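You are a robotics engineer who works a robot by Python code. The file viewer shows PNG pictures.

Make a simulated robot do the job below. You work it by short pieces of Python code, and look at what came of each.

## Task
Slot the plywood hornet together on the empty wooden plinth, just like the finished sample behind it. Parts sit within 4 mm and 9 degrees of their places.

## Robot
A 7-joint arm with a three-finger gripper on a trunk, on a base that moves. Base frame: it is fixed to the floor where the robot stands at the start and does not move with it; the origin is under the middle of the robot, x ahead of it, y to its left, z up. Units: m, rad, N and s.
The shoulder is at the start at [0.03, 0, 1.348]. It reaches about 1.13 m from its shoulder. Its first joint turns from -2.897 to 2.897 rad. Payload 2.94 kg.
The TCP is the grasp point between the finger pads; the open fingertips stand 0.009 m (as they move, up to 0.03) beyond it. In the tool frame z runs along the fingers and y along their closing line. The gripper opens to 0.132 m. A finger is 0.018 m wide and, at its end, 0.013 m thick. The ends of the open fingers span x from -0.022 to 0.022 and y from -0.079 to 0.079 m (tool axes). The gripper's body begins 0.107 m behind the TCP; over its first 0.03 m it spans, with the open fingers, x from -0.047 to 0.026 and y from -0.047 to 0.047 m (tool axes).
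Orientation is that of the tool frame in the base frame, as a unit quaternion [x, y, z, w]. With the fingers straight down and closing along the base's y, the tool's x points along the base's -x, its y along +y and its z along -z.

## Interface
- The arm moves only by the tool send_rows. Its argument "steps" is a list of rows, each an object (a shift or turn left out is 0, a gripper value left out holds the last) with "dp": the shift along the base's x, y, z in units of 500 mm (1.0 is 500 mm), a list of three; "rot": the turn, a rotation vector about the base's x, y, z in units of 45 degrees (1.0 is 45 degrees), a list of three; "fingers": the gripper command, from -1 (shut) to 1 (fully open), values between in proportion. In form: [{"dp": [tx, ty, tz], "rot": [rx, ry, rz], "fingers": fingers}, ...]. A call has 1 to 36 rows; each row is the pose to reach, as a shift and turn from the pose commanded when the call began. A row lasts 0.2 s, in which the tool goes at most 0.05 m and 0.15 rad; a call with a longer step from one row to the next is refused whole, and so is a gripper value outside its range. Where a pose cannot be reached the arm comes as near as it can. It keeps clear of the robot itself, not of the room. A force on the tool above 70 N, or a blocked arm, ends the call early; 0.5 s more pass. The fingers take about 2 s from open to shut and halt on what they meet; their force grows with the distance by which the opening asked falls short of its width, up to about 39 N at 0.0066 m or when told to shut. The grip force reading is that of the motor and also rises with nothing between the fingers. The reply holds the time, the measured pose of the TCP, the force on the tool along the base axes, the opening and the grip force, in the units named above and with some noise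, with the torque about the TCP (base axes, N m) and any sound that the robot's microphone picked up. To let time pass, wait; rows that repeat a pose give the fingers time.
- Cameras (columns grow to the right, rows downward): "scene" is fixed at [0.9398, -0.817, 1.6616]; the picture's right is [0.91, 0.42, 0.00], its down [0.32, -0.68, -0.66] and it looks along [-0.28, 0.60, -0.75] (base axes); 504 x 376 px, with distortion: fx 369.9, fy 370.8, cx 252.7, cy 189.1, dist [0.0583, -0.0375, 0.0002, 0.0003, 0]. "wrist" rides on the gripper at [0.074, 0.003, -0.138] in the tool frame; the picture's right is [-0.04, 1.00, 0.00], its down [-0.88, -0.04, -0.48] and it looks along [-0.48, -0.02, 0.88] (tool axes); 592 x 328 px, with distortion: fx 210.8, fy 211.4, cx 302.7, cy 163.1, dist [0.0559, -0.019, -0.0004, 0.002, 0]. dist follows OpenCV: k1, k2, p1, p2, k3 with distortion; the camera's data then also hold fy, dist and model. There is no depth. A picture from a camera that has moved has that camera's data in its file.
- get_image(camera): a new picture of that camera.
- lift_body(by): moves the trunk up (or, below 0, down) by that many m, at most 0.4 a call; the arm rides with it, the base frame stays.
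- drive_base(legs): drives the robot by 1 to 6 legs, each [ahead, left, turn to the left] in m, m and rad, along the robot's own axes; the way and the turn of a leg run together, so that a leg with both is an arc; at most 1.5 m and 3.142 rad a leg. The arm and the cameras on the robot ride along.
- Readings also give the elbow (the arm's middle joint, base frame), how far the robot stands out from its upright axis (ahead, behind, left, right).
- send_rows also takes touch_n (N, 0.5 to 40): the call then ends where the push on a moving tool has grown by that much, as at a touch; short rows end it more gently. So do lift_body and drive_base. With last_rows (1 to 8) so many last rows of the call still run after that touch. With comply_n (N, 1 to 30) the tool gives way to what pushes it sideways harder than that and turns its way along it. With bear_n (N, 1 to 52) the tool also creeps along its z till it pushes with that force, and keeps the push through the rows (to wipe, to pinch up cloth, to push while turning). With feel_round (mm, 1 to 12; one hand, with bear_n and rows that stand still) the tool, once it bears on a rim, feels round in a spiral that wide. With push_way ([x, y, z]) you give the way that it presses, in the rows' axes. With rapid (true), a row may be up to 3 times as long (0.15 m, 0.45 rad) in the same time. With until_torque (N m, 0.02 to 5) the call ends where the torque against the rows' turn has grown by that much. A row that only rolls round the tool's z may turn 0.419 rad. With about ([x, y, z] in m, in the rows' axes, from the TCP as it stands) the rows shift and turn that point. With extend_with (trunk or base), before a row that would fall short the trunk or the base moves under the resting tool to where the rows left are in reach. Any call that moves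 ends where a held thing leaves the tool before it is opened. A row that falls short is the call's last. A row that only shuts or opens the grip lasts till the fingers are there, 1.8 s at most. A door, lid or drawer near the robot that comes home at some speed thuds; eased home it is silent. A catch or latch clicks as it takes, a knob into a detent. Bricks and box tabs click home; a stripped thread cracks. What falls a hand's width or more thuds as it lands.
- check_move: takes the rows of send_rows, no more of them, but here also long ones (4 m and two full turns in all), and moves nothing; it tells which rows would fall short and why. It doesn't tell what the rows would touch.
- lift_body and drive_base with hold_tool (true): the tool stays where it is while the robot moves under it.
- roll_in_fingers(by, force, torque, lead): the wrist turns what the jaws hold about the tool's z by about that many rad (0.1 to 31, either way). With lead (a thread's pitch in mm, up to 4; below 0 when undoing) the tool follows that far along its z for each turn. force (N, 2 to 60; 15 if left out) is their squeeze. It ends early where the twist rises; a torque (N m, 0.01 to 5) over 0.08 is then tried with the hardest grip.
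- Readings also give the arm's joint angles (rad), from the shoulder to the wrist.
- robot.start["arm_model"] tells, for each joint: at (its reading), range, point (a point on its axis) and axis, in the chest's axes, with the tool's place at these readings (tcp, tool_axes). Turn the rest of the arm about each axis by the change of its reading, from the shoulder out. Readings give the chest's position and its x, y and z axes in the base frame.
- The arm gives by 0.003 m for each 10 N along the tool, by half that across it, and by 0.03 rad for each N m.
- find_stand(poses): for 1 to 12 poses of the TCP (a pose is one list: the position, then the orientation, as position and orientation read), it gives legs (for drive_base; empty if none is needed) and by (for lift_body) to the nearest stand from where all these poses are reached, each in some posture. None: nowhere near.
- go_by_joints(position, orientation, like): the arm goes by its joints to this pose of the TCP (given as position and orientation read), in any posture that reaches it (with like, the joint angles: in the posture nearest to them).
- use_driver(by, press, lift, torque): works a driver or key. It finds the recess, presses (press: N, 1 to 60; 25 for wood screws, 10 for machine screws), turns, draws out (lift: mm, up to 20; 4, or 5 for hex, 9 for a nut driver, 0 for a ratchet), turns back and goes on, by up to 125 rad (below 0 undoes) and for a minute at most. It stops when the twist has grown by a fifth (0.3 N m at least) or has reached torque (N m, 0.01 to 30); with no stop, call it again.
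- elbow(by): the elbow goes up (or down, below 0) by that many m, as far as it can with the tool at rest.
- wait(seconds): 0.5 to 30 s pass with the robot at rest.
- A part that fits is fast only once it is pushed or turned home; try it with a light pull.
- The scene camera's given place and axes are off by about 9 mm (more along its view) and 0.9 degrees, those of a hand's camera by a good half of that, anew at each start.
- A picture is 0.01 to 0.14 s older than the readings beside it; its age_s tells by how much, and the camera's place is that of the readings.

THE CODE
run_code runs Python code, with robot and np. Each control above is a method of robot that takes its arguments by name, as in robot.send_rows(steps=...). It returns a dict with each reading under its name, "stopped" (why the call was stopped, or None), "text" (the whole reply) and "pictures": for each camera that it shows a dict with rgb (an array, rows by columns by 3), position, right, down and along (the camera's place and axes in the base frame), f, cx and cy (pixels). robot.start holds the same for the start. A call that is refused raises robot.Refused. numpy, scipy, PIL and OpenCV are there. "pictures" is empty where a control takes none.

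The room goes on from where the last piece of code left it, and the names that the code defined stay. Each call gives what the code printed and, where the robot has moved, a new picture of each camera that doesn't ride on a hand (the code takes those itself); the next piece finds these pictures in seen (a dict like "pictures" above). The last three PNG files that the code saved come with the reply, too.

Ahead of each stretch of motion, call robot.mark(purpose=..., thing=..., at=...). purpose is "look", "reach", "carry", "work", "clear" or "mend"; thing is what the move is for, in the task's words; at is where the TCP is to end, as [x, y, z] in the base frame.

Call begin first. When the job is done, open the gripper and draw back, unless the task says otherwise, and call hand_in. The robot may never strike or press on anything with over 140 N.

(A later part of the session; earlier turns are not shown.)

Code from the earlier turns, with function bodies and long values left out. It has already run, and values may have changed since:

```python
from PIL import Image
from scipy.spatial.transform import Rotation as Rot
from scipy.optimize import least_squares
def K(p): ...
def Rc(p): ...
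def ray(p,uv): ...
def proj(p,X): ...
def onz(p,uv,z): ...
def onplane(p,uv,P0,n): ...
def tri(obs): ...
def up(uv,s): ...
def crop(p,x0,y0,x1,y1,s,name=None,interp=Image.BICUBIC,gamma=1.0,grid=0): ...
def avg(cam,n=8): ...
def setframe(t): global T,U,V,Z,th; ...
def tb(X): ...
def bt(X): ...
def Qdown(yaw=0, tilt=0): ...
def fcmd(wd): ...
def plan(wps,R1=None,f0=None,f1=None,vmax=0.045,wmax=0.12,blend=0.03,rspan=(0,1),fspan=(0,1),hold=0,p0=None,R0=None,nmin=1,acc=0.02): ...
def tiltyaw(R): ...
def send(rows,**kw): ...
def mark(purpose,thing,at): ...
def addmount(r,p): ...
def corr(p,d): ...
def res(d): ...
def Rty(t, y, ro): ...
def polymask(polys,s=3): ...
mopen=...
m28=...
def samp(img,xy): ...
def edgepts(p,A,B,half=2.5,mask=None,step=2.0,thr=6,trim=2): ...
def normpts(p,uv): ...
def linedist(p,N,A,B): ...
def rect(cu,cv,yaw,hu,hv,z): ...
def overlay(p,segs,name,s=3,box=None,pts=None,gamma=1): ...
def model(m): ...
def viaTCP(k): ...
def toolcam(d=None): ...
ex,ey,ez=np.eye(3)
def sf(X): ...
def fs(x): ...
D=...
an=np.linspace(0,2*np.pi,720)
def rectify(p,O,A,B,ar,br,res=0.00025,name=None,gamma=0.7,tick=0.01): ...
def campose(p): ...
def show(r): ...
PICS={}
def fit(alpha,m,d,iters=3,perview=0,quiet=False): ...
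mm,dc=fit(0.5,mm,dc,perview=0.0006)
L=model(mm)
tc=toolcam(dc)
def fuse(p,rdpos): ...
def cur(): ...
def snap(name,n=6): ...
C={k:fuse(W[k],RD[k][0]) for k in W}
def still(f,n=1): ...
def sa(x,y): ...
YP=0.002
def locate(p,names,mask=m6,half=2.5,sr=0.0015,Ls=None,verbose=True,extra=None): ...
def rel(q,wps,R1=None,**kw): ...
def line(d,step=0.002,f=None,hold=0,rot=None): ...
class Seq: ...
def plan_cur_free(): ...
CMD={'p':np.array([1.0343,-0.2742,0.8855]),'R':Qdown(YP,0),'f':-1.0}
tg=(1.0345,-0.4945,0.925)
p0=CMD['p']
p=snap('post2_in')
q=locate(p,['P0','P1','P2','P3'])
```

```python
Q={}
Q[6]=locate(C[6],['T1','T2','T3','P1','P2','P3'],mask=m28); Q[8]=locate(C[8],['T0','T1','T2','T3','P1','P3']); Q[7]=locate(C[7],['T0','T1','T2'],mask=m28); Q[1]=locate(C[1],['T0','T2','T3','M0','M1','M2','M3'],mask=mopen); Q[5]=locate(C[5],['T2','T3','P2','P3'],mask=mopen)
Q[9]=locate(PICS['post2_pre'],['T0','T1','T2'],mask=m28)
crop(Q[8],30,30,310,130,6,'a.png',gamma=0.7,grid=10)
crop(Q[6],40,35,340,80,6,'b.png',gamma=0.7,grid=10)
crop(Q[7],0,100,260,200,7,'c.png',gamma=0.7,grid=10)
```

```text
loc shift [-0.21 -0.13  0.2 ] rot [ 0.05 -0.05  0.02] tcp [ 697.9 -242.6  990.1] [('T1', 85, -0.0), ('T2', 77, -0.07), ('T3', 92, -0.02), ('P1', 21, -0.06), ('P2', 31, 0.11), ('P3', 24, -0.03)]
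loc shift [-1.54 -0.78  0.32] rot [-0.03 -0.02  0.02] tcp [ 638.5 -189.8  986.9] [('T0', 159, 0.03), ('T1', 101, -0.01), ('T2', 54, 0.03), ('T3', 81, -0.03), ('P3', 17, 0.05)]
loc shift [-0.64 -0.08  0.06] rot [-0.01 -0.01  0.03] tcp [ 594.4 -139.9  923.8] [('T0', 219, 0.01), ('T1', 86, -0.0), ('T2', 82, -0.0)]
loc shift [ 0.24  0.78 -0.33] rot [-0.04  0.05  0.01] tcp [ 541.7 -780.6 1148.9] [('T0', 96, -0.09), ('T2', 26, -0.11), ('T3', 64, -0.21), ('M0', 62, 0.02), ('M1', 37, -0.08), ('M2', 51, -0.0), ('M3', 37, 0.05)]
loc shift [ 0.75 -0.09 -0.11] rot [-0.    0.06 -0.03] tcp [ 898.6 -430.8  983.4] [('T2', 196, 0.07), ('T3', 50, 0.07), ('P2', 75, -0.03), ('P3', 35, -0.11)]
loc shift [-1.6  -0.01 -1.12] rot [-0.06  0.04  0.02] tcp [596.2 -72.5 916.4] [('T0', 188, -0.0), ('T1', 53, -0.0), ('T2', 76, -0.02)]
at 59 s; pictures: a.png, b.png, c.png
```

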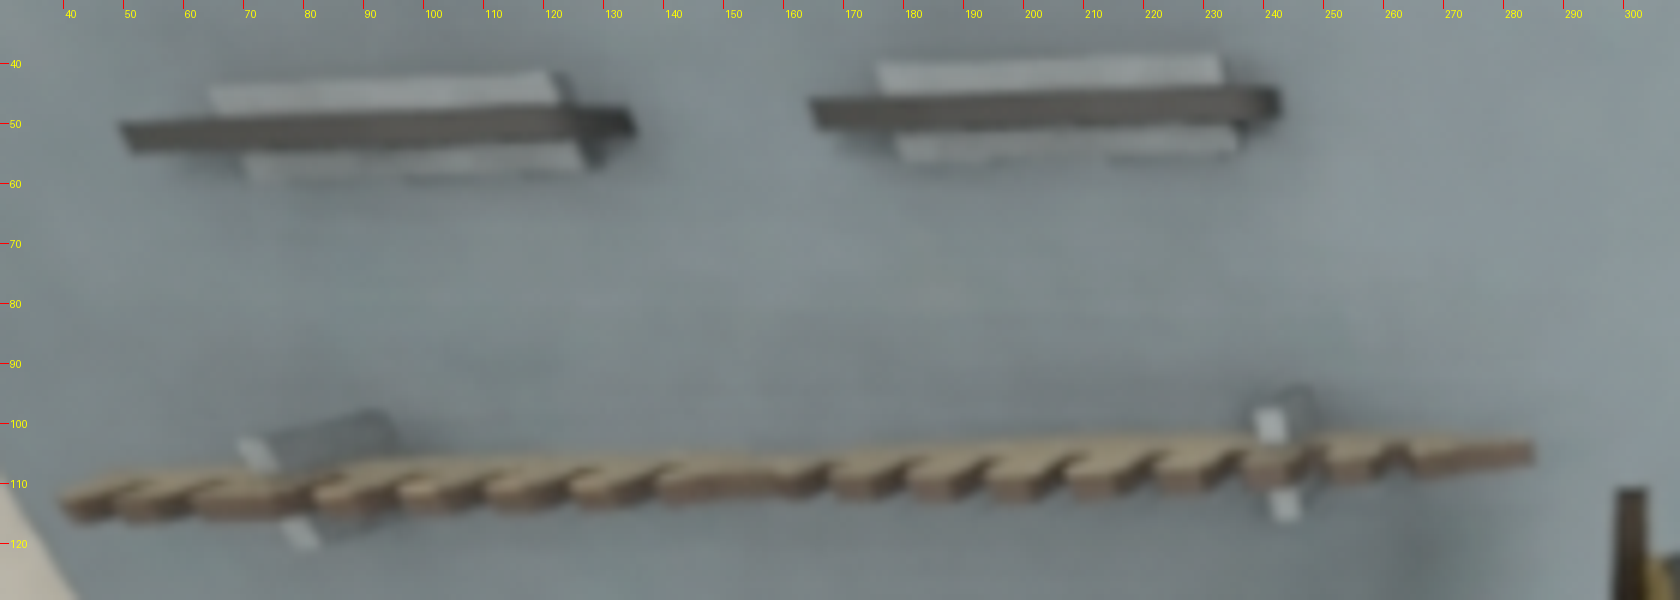

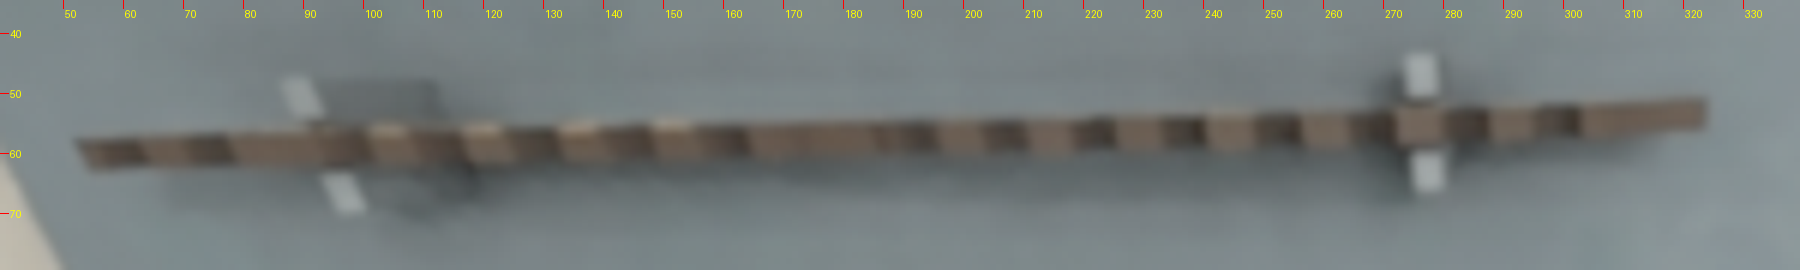

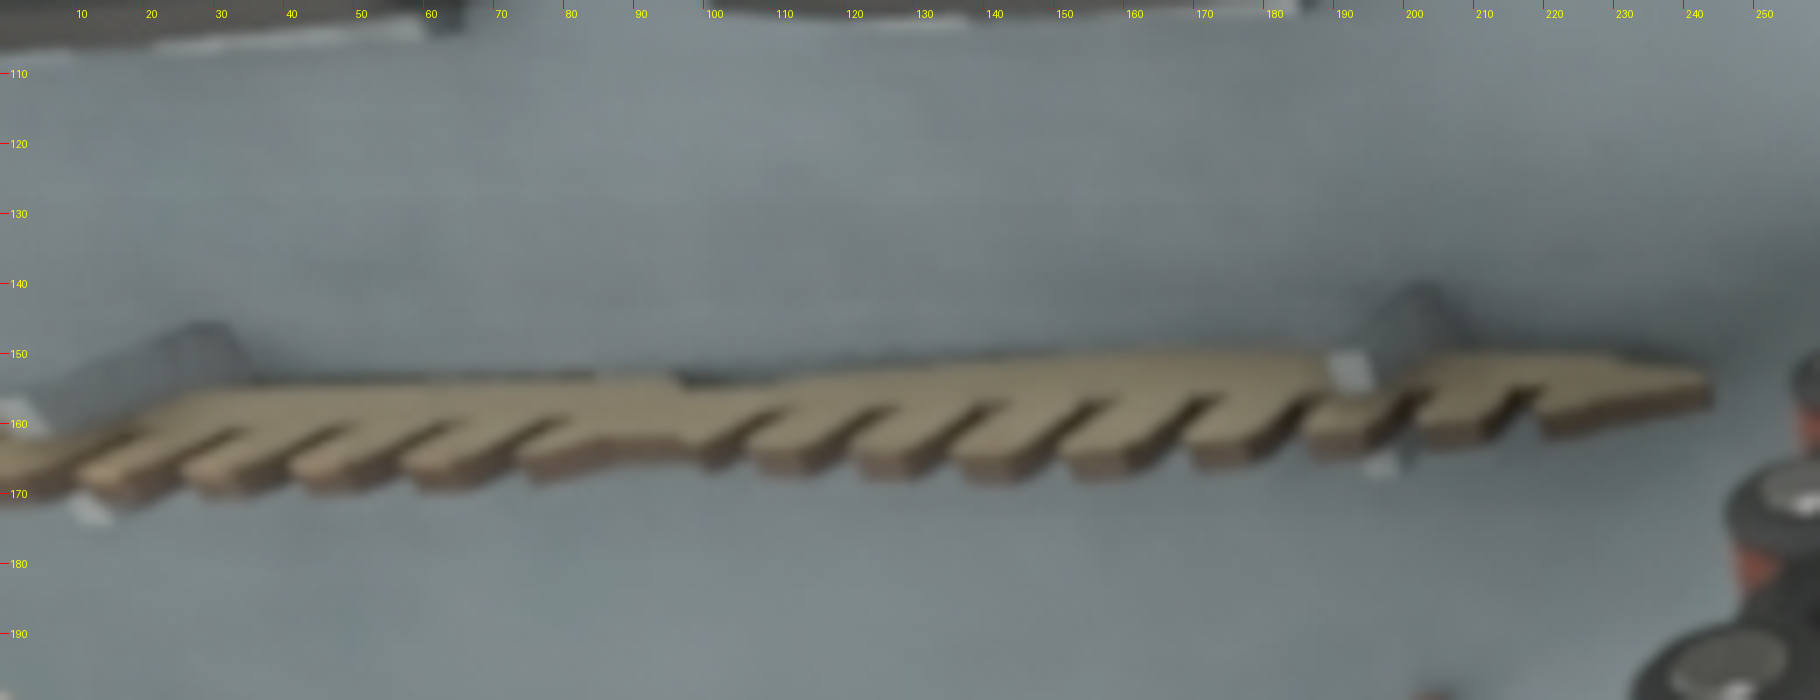

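```python
FE={'h+ near':{8:(241.2,100.4),6:(276.3,47.0),7:(192.6,152.6)},'h+ far':{8:(243.7,113.7),6:(277.5,63.2),7:(196.6,166.0)},
'h- near':{8:(72.3,105.0),6:(89.9,50.5),7:(2.0,158.8)},'h- far':{8:(79.5,118.3),6:(96.7,66.8),7:(12.3,172.5)},
'tail':{8:(285.3,105.0),6:(323.8,53.3),7:(244.3,155.5)}}
for n,o in FE.items():
    X,e=tri([(Q[k],uv) for k,uv in o.items()]); print(n,tb(X),np.array(e).tolist())
TV=Rot.from_rotvec(Z*mm[11]).apply(V); TU=Rot.from_rotvec(Z*mm[11]).apply(U)
O=bt((0.6300-0.003,-0.379,0))
a=rectify(Q[7],O,TV,Z,(-0.18,0.18),(0.80,0.87),res=0.0002)
b=rectify(Q[9],O,TV,Z,(-0.18,0.18),(0.80,0.87),res=0.0002)
c=rectify(Q[8],O,TV,Z,(-0.18,0.18),(0.80,0.87),res=0.0002)
Image.fromarray(np.vstack([np.array(x) for x in (a,b,c)])).save('a.png')
```

```text
h+ near [ 0.6229 -0.2702  0.8362] [[0.2, 0.2], [0.0, -0.0], [-0.3, -0.2]]
h+ far [ 0.6403 -0.2701  0.8372] [[0.0, 0.1], [0.2, 0.1], [-0.3, -0.2]]
h- near [ 0.6203 -0.4907  0.8368] [[0.3, 0.3], [-0.3, -0.3], [0.1, -0.1]]
h- far [ 0.6381 -0.4906  0.8372] [[0.3, 0.4], [0.2, 0.0], [-0.7, -0.4]]
tail [ 0.6321 -0.2125  0.8312] [[0.1, -0.2], [0.0, 0.2], [-0.2, 0.0]]
at 59 s; pictures: a.png
```

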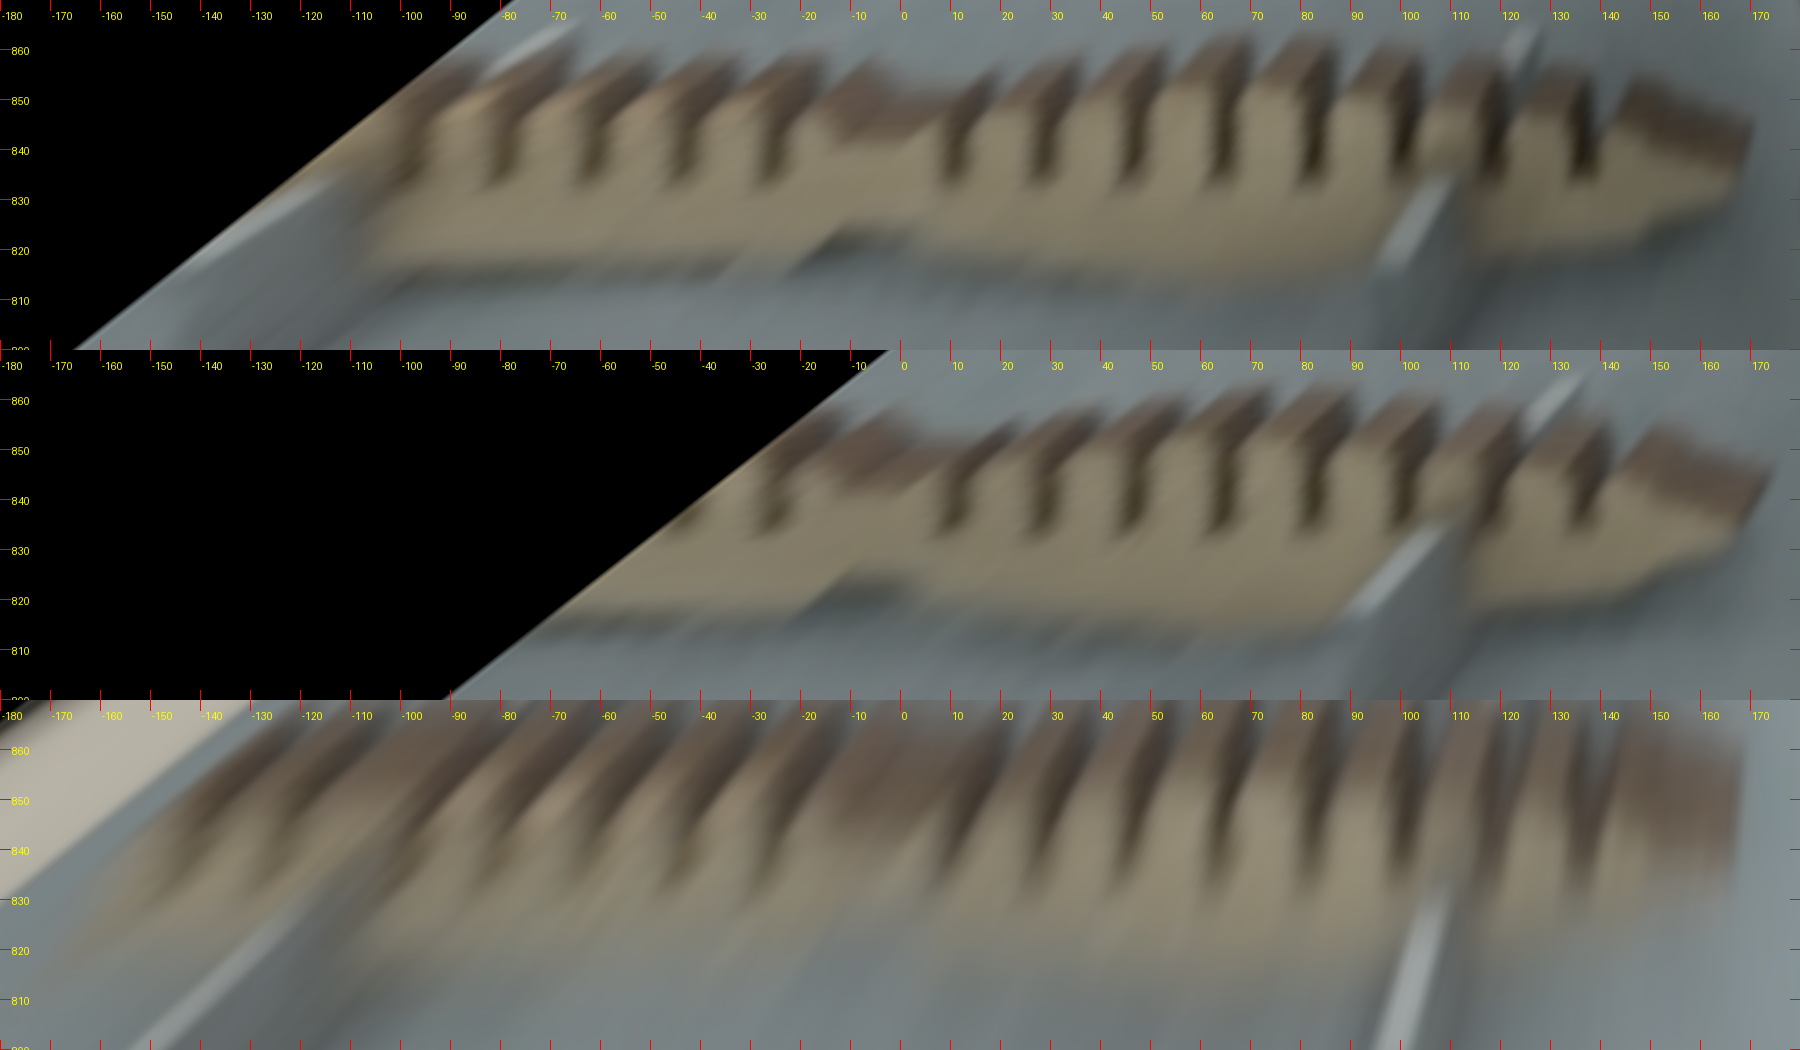

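```python
CMD['p'][2]=0.883
mark('clear','second post',(1.0349,-0.4945,0.93))
Seq().grip(0.016).go()
YS=-0.0095
tg=(0.6304,-0.3834,0.888)
mark('reach','spine',tg)
s=Seq().path([(1.0349,-0.4945,0.955),(0.80,-0.44,0.975),(0.645,-0.388,0.95),tg],Qdown(YS+np.pi/2,0),w=0.024,blend=[0.035,0.08,0.05],rspan=(0.1,0.93),wmax=0.14)
print(len(s.rows),robot.check_move(steps=s.rows)['text'])
r=s.go(); print(r['joint angles'])
p=snap('spine_pre'); crop(p,0,0,592,328,3,'a.png',gamma=0.8)
```

```text
t 59.6 tcp [1035.3 -491.5  883.2] rd-cam [ 1.1  0.9 -0.2] tyr [-0.1   0.23 -0.15] F [-0.2 -0.5 -0.8] T [ 0.    0.02 -0.02] w 0.0161 gf 0.0 stop None
    ['mean force: [0.03, -0.55, 0.57]']
19 every row is in reach
t 64.7 tcp [ 632.2 -384.   887.2] rd-cam [-0.6  1.5  0.7] tyr [ 0.22 89.37 -0.22] F [-0.7  0.2 -0.9] T [ 0.02 -0.01  0.01] w 0.0237 gf 0.0 stop None
[0.103, 0.084, 0.656, 2.119, 0.021, 0.276, -1.689]
at 65 s; pictures: scene, a.png
```

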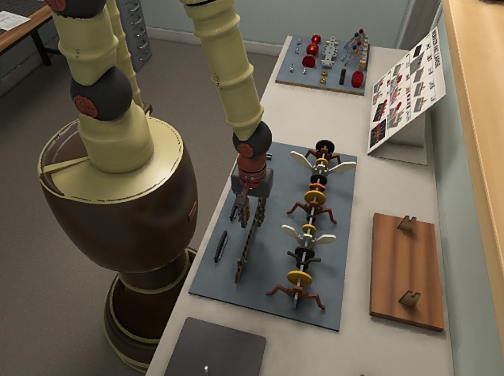

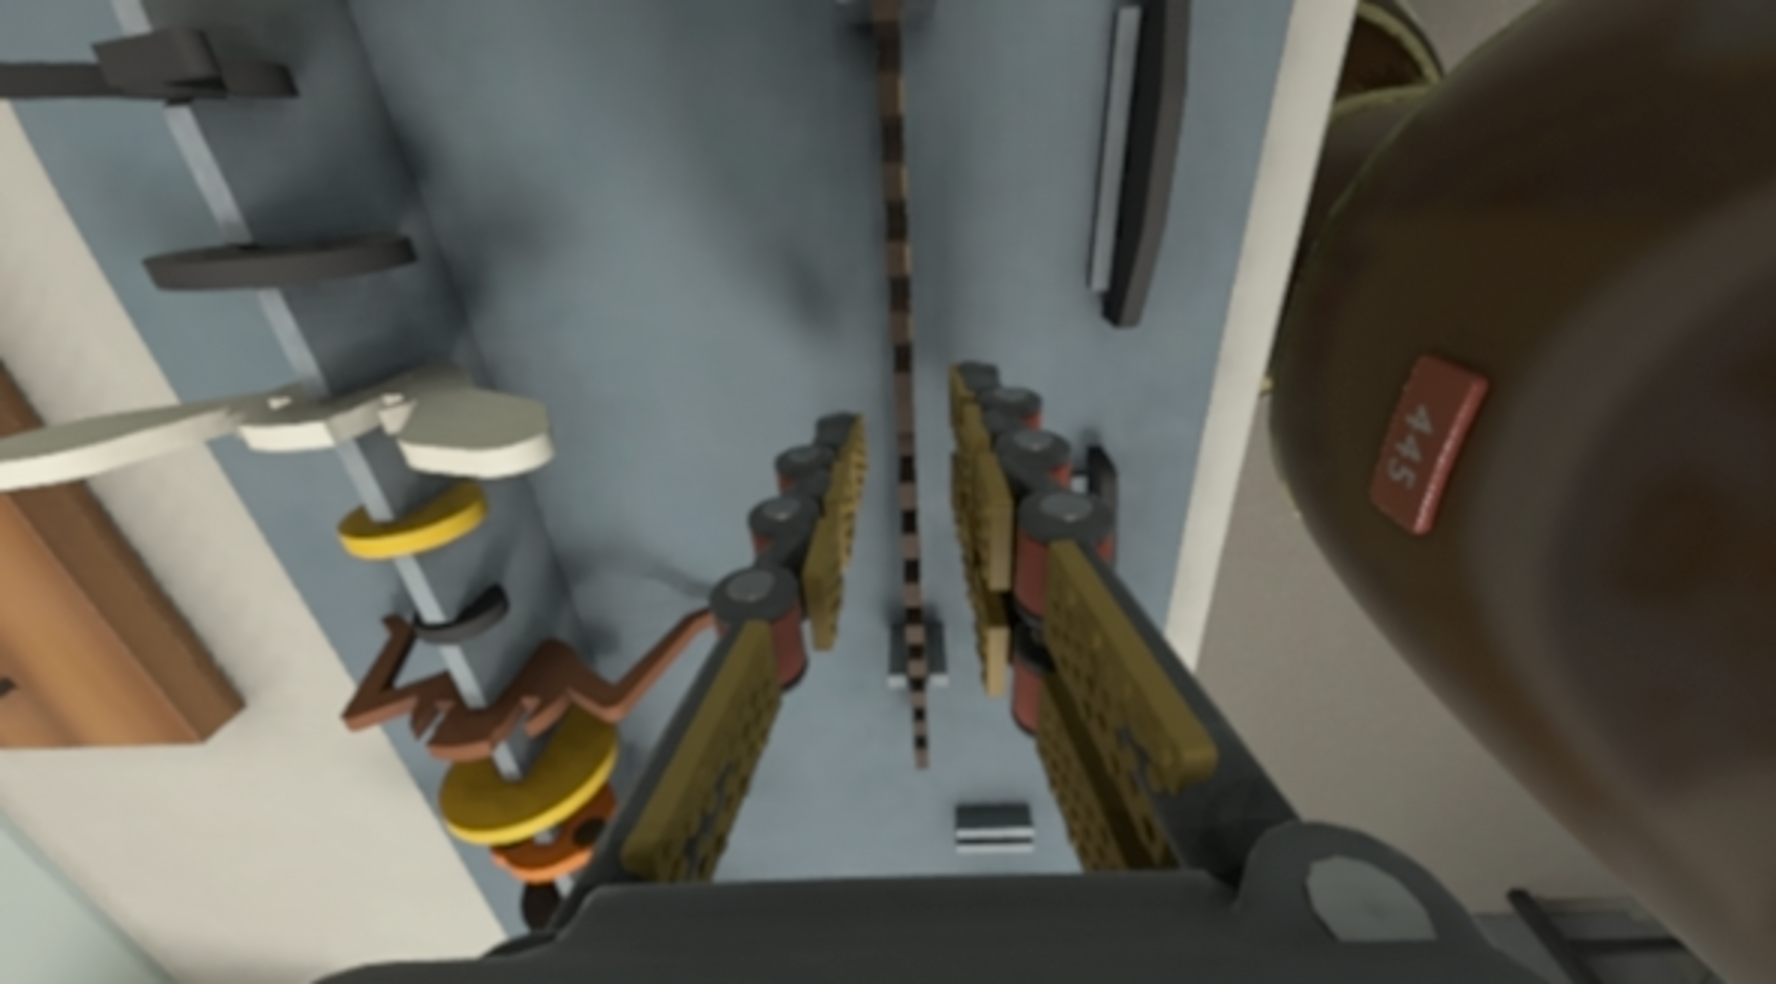

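```python
p=PICS['spine_pre']; q=locate(p,['T0','T2'],mask=m28); Q[10]=q
def ridge(p,rows,x0,half=7,sign=-1):
    """centre of a thin bar that crosses the picture's rows"""
    out=[]
    for y in rows:
        xs=np.arange(x0(y)-half,x0(y)+half,0.1); pr=samp(p['rgbf'],np.c_[xs,xs*0+y])
        g=np.linalg.norm(pr[10:]-pr[:-10],axis=1); xx=xs[5:-5]; m=len(g)//2
        a=xx[g[:m].argmax()]; b=xx[m+g[m:].argmax()]; out.append(((a+b)/2,y,b-a))
    return np.array(out)
rg=ridge(p,range(15,205,3),lambda y:296+(y/255)*11.5)
cf=np.polyfit(rg[:,1],rg[:,0],1); print(cf,np.std(rg[:,0]-np.polyval(cf,rg[:,1])))
uvs=[(np.polyval(cf,y),y) for y in (10,130,220)]
print(tb(onz(q,uvs,0.845)),tb(onz(p,uvs,0.845)),onplane(tc,uvs,[0,0,0.042],ez))
print(tb(onz(q,[(298.5,226.8),(313,226.5)],0.837)),tb(onz(q,[(307.3,255.7)],0.832)))
```

```text
loc shift [-2.62  0.02  0.05] rot [-0.01  0.05  0.01] tcp [ 629.6 -384.   887.3] [('T0', 95, 0.01), ('T2', 143, -0.0)]
[  0.0484 294.4538] 0.5221409292697914
[[ 0.63   -0.4792  0.845 ]
 [ 0.6306 -0.3933  0.845 ]
 [ 0.6315 -0.2861  0.845 ]] [[ 0.6326 -0.4792  0.845 ]
 [ 0.6332 -0.3933  0.845 ]
 [ 0.6342 -0.2862  0.845 ]] [[ 0.0954 -0.0013  0.042 ]
 [ 0.0096 -0.0009  0.042 ]
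 [-0.097  -0.0007  0.042 ]]
[[ 0.6402 -0.2681  0.837 ]
 [ 0.6227 -0.2678  0.837 ]] [[ 0.6319 -0.2102  0.832 ]]
at 65 s; pictures: none, as the robot has not moved
```

```python
tg=(0.6309,-0.3825,0.852)
mark('reach','spine',tg)
Seq().path([tg],w=0.014,acc=0.008).grip(0).go()
p=snap('spine_grip'); q=locate(p,['T0','T2']); crop(p,240,0,370,300,4,'a.png',gamma=0.7,grid=10)
```

```text
t 67.0 tcp [ 633.7 -381.6  853.8] rd-cam [-1.2  1.  -0.1] tyr [-0.06 89.3   0.06] F [-0.1  0.2 -0.1] T [-0.03 -0.01 -0.03] w 0.0058 gf 37.7 stop None
loc shift [-1.5   0.01  1.29] rot [0.03 0.01 0.  ] tcp [ 632.2 -381.6  855.1] [('T0', 115, 0.01), ('T2', 8, -0.01)]
at 67 s; pictures: scene, a.png
```

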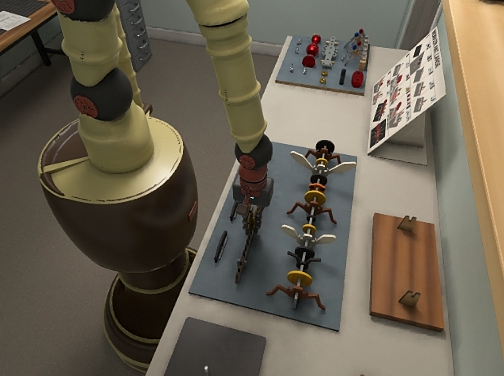

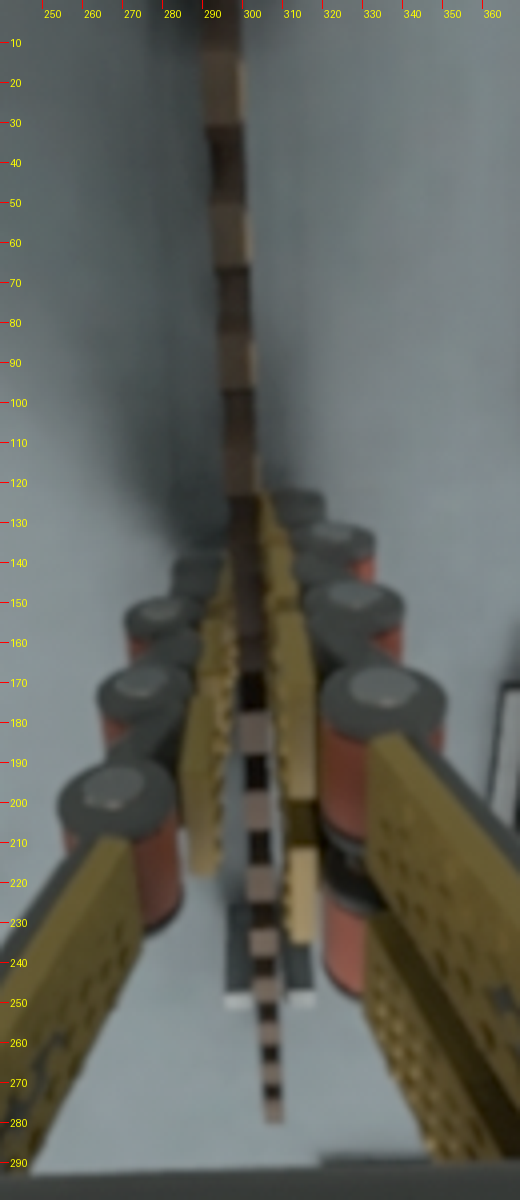

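```python
tg=(1.0345,-0.3865,0.935)
mark('carry','spine onto the two posts',(1.0345,-0.3865,0.92))
p0=CMD['p']
Seq().path([p0+[0,0,0.05],(0.70,-0.384,0.972),(0.98,-0.386,0.965),tg],Qdown(YP+np.pi/2,0),blend=[0.02,0.06,0.05],acc=0.012,rspan=(0.2,0.9)).go()
Seq().path([(1.0345,-0.3865,0.920)],acc=0.008,hold=1).go()
p=snap('spine_over'); q=locate(p,['P0','P1','P2','P3']); crop(p,240,0,370,300,4,'b.png',gamma=0.7,grid=10); overlay(q,[L[n] for n in ('P0','P1','P2','P3')],'a.png')
s_=avg('scene'); crop(s_,360,170,460,350,6,'c.png',gamma=0.7,grid=10)
```

```text
t 70.5 tcp [1036.2 -386.   936.9] rd-cam [-0.6  1.6  0.7] tyr [ 0.19 90.05 -0.19] F [ 0.5  0.2 -0.6] T [ 0.02 -0.02  0.  ] w 0.0058 gf 38.6 stop None
t 71.6 tcp [1036.4 -386.2  922.1] rd-cam [-0.8  2.3  0.9] tyr [ 0.1  90.02 -0.1 ] F [-0.3 -0.2 -0.4] T [-0.01 -0.02  0.01] w 0.0058 gf 38.7 stop None
loc shift [-1.68 -0.   -1.48] rot [ 0.    0.02 -0.06] tcp [1034.7 -386.2  920.7] [('P0', 89, -0.03), ('P2', 98, -0.02)]
at 72 s; pictures: scene, b.png, a.png, c.png
```

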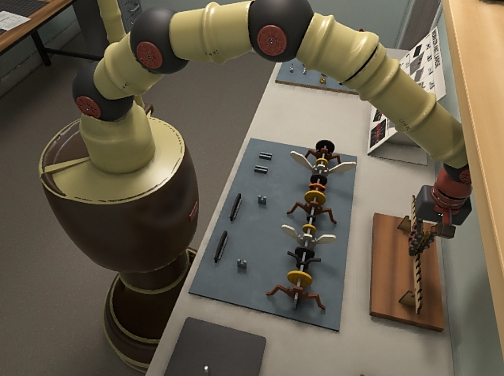

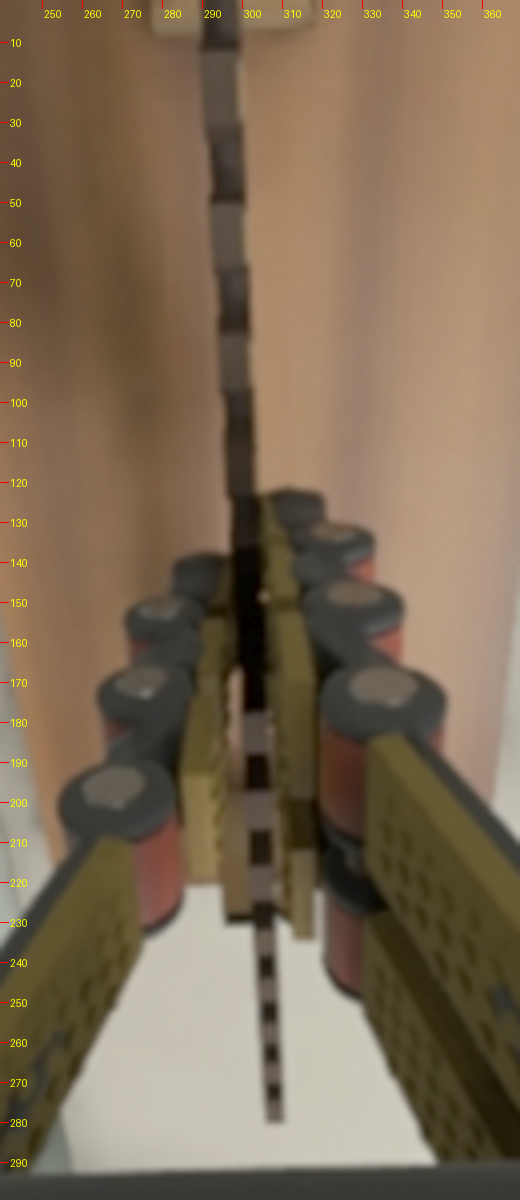

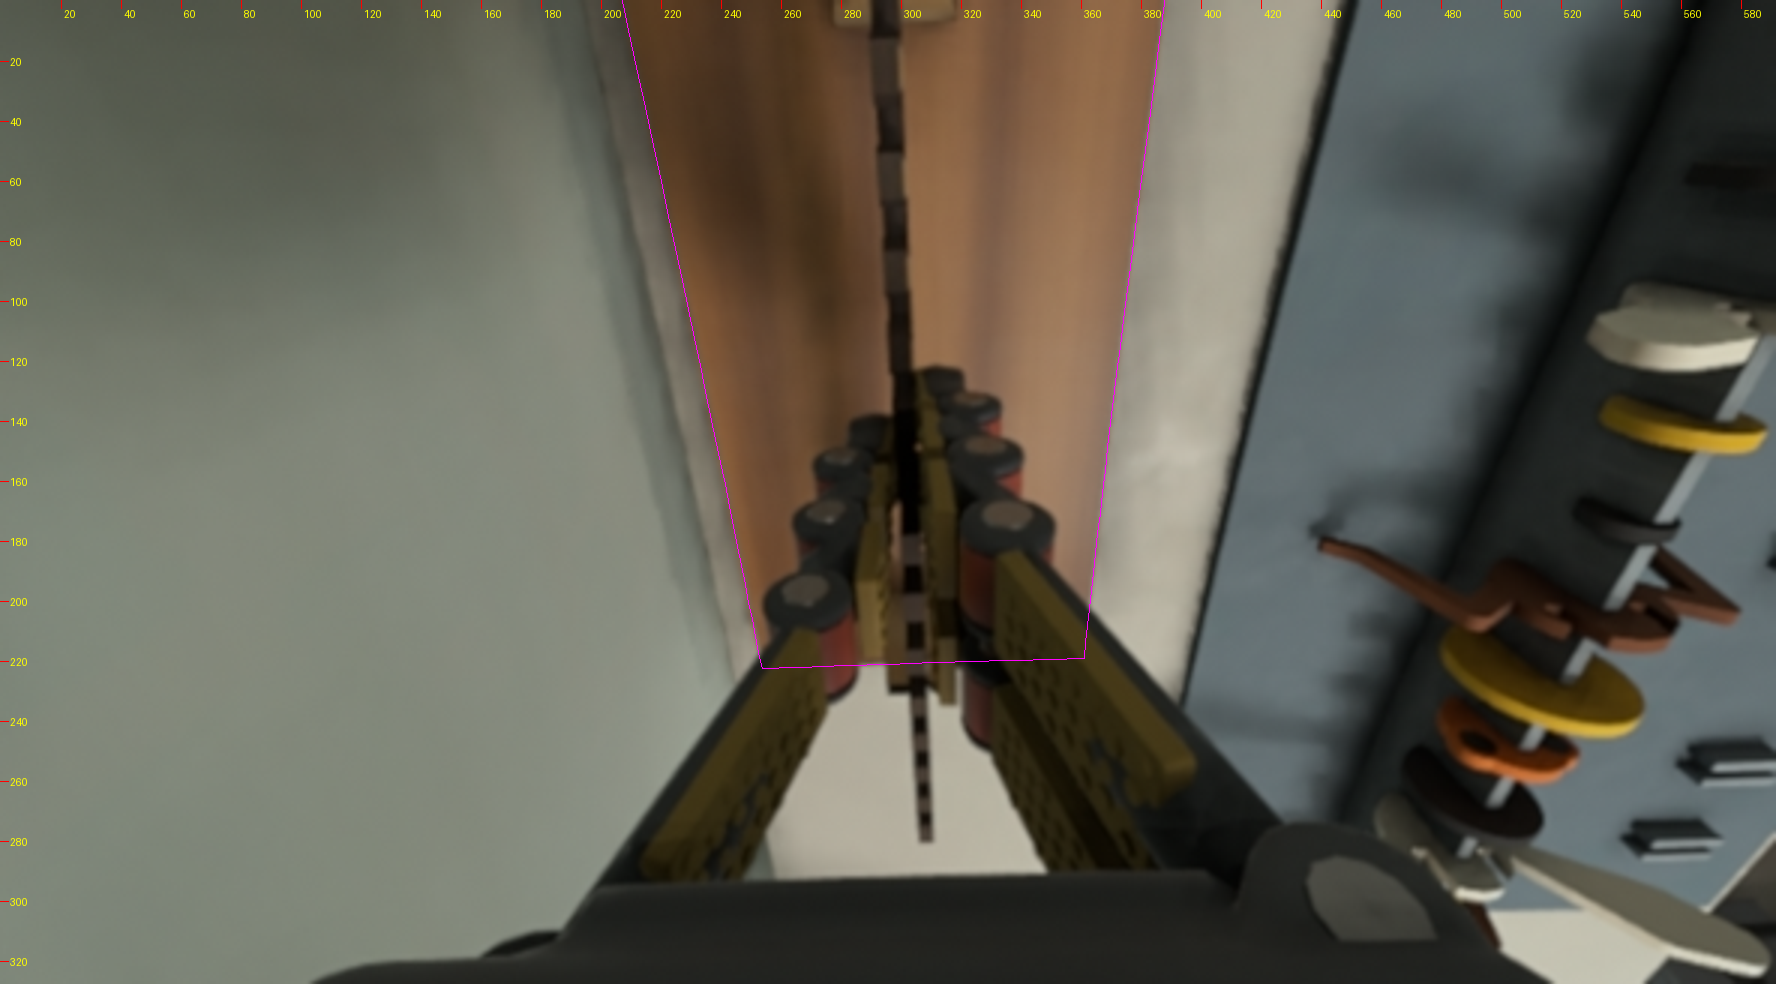

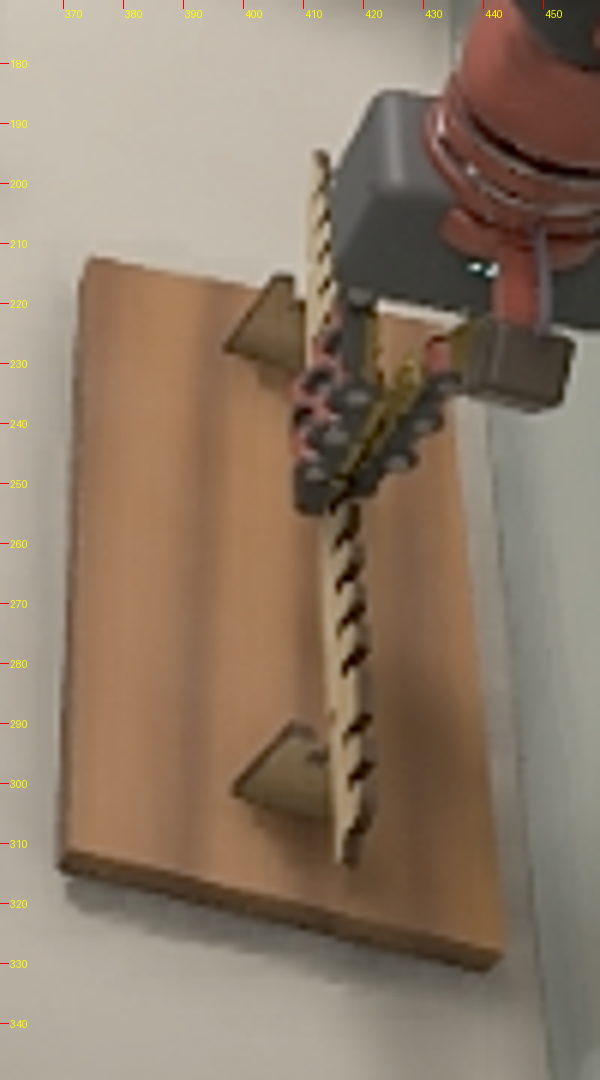

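```python
p=PICS['spine_over']; q=locate(p,['P0','P2'])
crop(p,270,0,330,110,9,'a.png',gamma=0.6,grid=5); crop(p,280,195,330,290,10,'b.png',gamma=0.6,grid=5)
for nm in ('spine_grip','spine_over'):
    pp=PICS[nm]
    for rows_,zt in ((list(range(14,30,2))+list(range(52,65,2))+list(range(84,96,2)),0.007),(list(range(250,278,2)),0.013)):
        rg=ridge(pp,rows_,lambda y:294.5+y*0.049,half=7); X=onplane(tc,rg[:,:2],[0,0,zt],ez); print(nm,X.mean(0),np.std(X[:,1]),rg[:,2].mean())
def colprof(p,x0,ys):
    return samp(p['rgbf'],np.c_[x0(ys),ys]).sum(1)
from scipy.signal import find_peaks
ys=np.arange(3,290,0.1)
for nm in ('spine_grip','spine_over'):
    pr=colprof(PICS[nm],lambda y:294.3+y*0.049,ys); g=pr[10:]-pr[:-10]; yy=ys[5:-5]
    pk=find_peaks(np.abs(g),height=8,distance=20)[0]
    print(nm,[(round(yy[i],1),int(g[i]),round(float(onplane(tc,(294.3+yy[i]*0.049,yy[i]),[0,0,0.007],ez)[0,0]*1000),1)) for i in pk if yy[i]<130])
print('post2 base',tb(onz(q,[(283,8.3),(311,6.8),(277,4),(318,3)],mm[5])))
print('plinth end',tb(onz(q,[(290,220.4)],mm[5])))
print('post1 top',tb(onz(q,[(295.4,229),(299,230.3)],0.8765)))
```

```text
loc shift [-1.68 -0.   -1.48] rot [ 0.    0.02 -0.06] tcp [1034.7 -386.2  920.7] [('P0', 89, -0.03), ('P2', 98, -0.02)]
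spine_grip [ 0.0696 -0.0009  0.007 ] 0.0001354675804611728 8.833333333335341
spine_grip [-0.1309 -0.0002  0.013 ] 0.00016701226251403286 5.300000000001205
spine_over [ 0.0696 -0.0009  0.007 ] 0.00014845605330741435 8.804761904763907
spine_over [-0.1309  0.0001  0.013 ] 0.00010723487065739405 4.928571428572549
spine_grip [(np.float64(12.4), 13, 90.0), (np.float64(30.7), -23, 81.6), (np.float64(50.5), 14, 71.7), (np.float64(66.0), -23, 63.3), (np.float64(68.5), 8, 61.9), (np.float64(82.7), 11, 53.7), (np.float64(96.6), -23, 45.0), (np.float64(123.4), -21, 26.7)]
spine_over [(np.float64(12.3), 47, 90.0), (np.float64(30.7), -15, 81.6), (np.float64(40.8), -12, 76.6), (np.float64(50.4), 48, 71.7), (np.float64(66.2), -18, 63.2), (np.float64(73.6), -10, 59.0), (np.float64(77.7), -9, 56.6), (np.float64(82.9), 31, 53.6), (np.float64(96.9), -21, 44.9), (np.float64(103.8), -10, 40.3), (np.float64(123.4), -16, 26.7)]
post2 base [[ 1.0479 -0.4902  0.8223]
 [ 1.0227 -0.4902  0.8223]
 [ 1.053  -0.4934  0.8223]
 [ 1.0165 -0.4926  0.8223]]
plinth end [[ 1.0592 -0.2361  0.8223]]
post1 top [[ 1.0475 -0.2736  0.8765]
 [ 1.0434 -0.2713  0.8765]]
at 72 s; pictures: a.png, b.png
```

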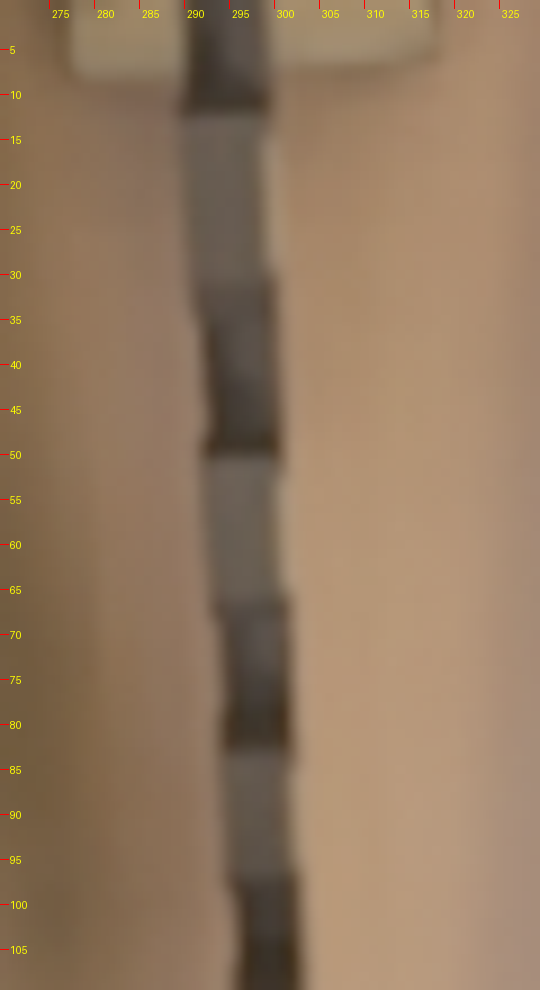

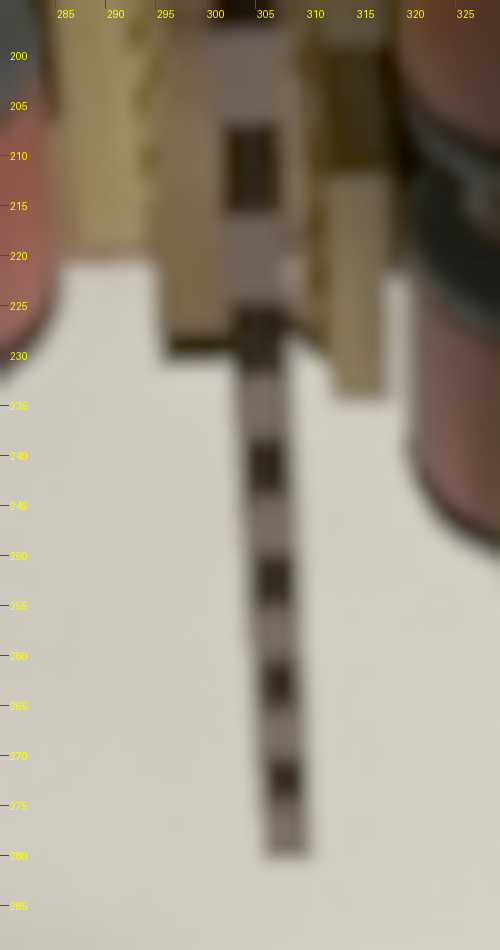

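```python
mark('work','spine into the posts',(1.0339,-0.3857,0.892))
Seq().lin((1.0339,-0.3857,0.915),0.003,R=Qdown(YP+np.pi/2-np.radians(0.18),0)).lin((1.0339,-0.3857,0.886),0.0025).go(touch_n=5)
p=snap('spine_in'); q=locate(p,['P0','P2']); crop(p,240,0,370,300,4,'b.png',gamma=0.7,grid=10)
s_=avg('scene'); crop(s_,360,170,460,350,6,'c.png',gamma=0.7,grid=10)
```

```text
t 75.2 tcp [1036.1 -385.   887.7] rd-cam [-0.3  2.   1. ] tyr [ 0.08 89.9  -0.08] F [-0.7  0.   1. ] T [0.02 0.01 0.04] w 0.0058 gf 38.1 stop stopped in row 14: the force on the tool changed by as much as was asked; the commanded pose now lies on the row's line, as far along as the tool got
    ["stopped in row 14: the force on the tool changed by as much as was asked; the commanded pose now lies on the row's line, as far along as the tool got"]
   STOPPED; commanded height taken from the reading
loc shift [-1.5  -0.   -0.41] rot [0.   0.01 0.  ] tcp [1034.6 -385.   887.3] [('P0', 94, 0.02), ('P2', 106, -0.0)]
at 75 s; pictures: scene, b.png, c.png
```

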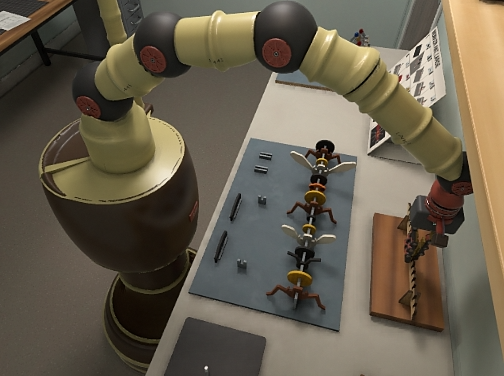

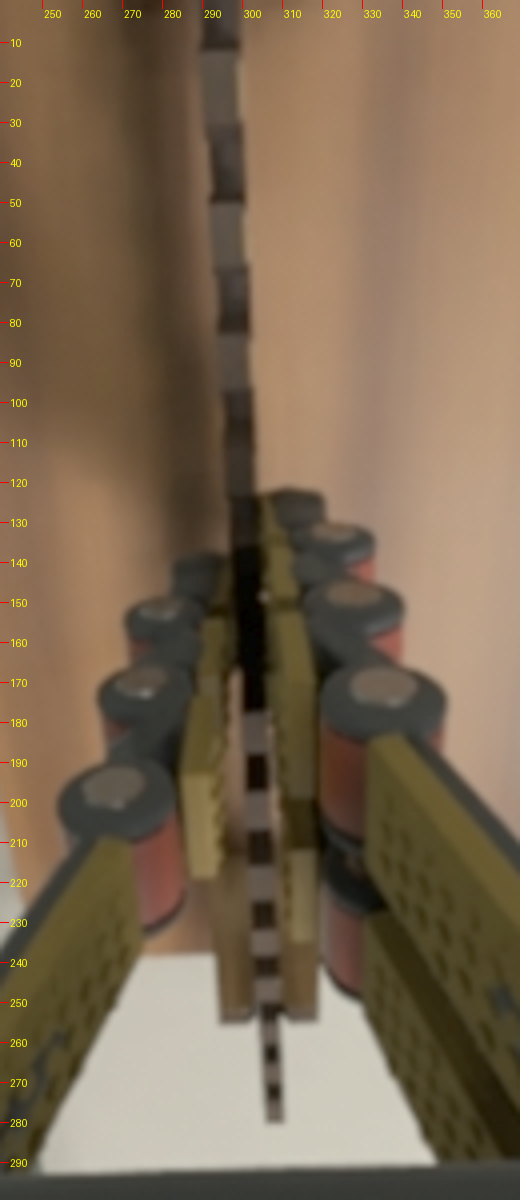

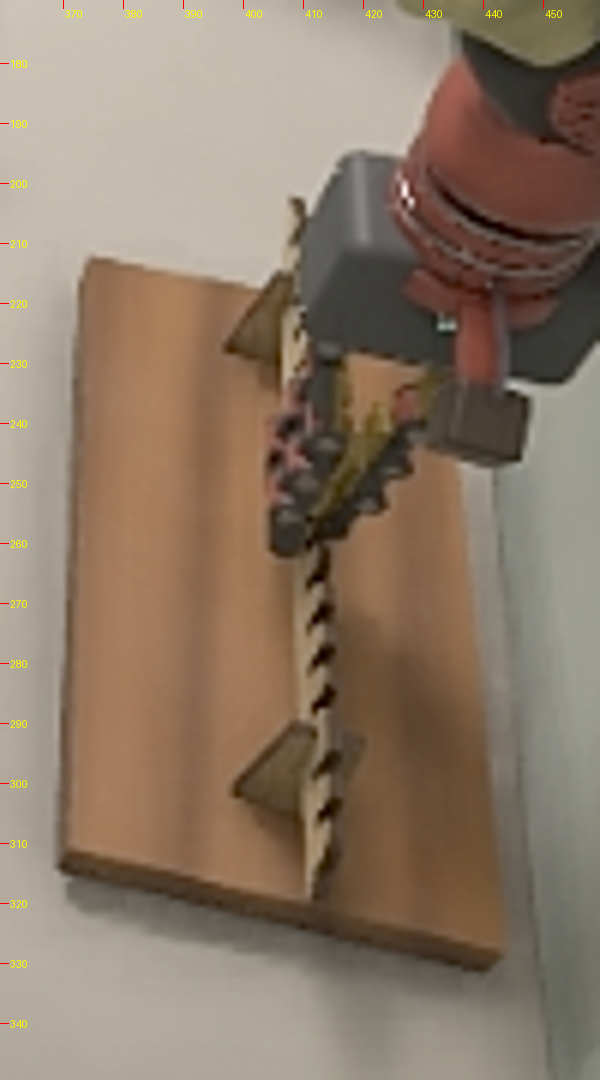

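```python
qa=locate(PICS['post2_over'],['P0','P1','P2','P3','S1','S2'])
crop(qa,0,80,110,160,14,'a.png',gamma=0.7,grid=5)
crop(C[5],0,160,150,225,11,'b.png',gamma=0.7,grid=5)
S0=bt((mm[6],mm[7],0)); Sa=Rot.from_rotvec(Z*mm[8]).apply(V); Sn=Rot.from_rotvec(Z*mm[8]).apply(U)
for n,o in D.items():
    def f(x):
        out=[]
        for k,(t,b) in ((3,o[:2]),(4,o[2:])):
            uv=proj(C[k],fs(np.c_[x[4]+x[2]*np.cos(an),x[0]+0*an,x[1]+x[3]*np.sin(an)]))
            i,j=uv[:,1].argmin(),uv[:,1].argmax()
            out+=[uv[i,1]-t[1],uv[j,1]-b[1],(uv[i,0]-t[0])*.5,(uv[j,0]-b[0])*.5]
        return out+[x[4]/0.002]
    s=least_squares(f,[0.05,0.87,0.02,0.02,0],x_scale=0.001,diff_step=1e-4); print(n,(s.x*1000).round(1),round(s.cost,2))
a=rectify(C[3],S0-0.003*Sn,Sa,Z,(-0.18,0.18),(0.83,0.91),res=0.0002)
b=rectify(Q[7],bt((0.6304-0.003,-0.3804,0.832-0.87)),TV,Z,(-0.18,0.18),(0.83,0.91),res=0.0002)
Image.fromarray(np.vstack([np.array(x) for x in (a,b)])).save('c.png')
```

```text
loc shift [-0.87 -0.6   0.13] rot [-0.13  0.08 -0.07] tcp [1033.9 -494.   909.1] [('P0', 165, -0.1), ('P1', 57, 0.02), ('P2', 74, -0.12), ('P3', 50, -0.08), ('S1', 74, -0.12), ('S2', 61, -0.04)]
Y1 [ 11.  869.4  18.6  17.3  -0.2] 0.09
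B1 [ 29.1 869.9  24.6  23.8  -0.4] 0.1
Y2 [ 47.4 869.6  30.2  29.5  -0.3] 0.06
B2 [ 65.3 869.9  29.3  28.9  -0.4] 0.13
Y3 [ 83.8 870.1  30.2  29.1  -0.6] 0.24
B3 [101.1 870.8  24.9  23.1  -0.9] 0.41
Y4 [120.4 869.8  17.9  17.3  -0.5] 0.14
B4 [136.5 870.1  12.1  12.1  -0.8] 0.48
at 75 s; pictures: a.png, b.png, c.png
```

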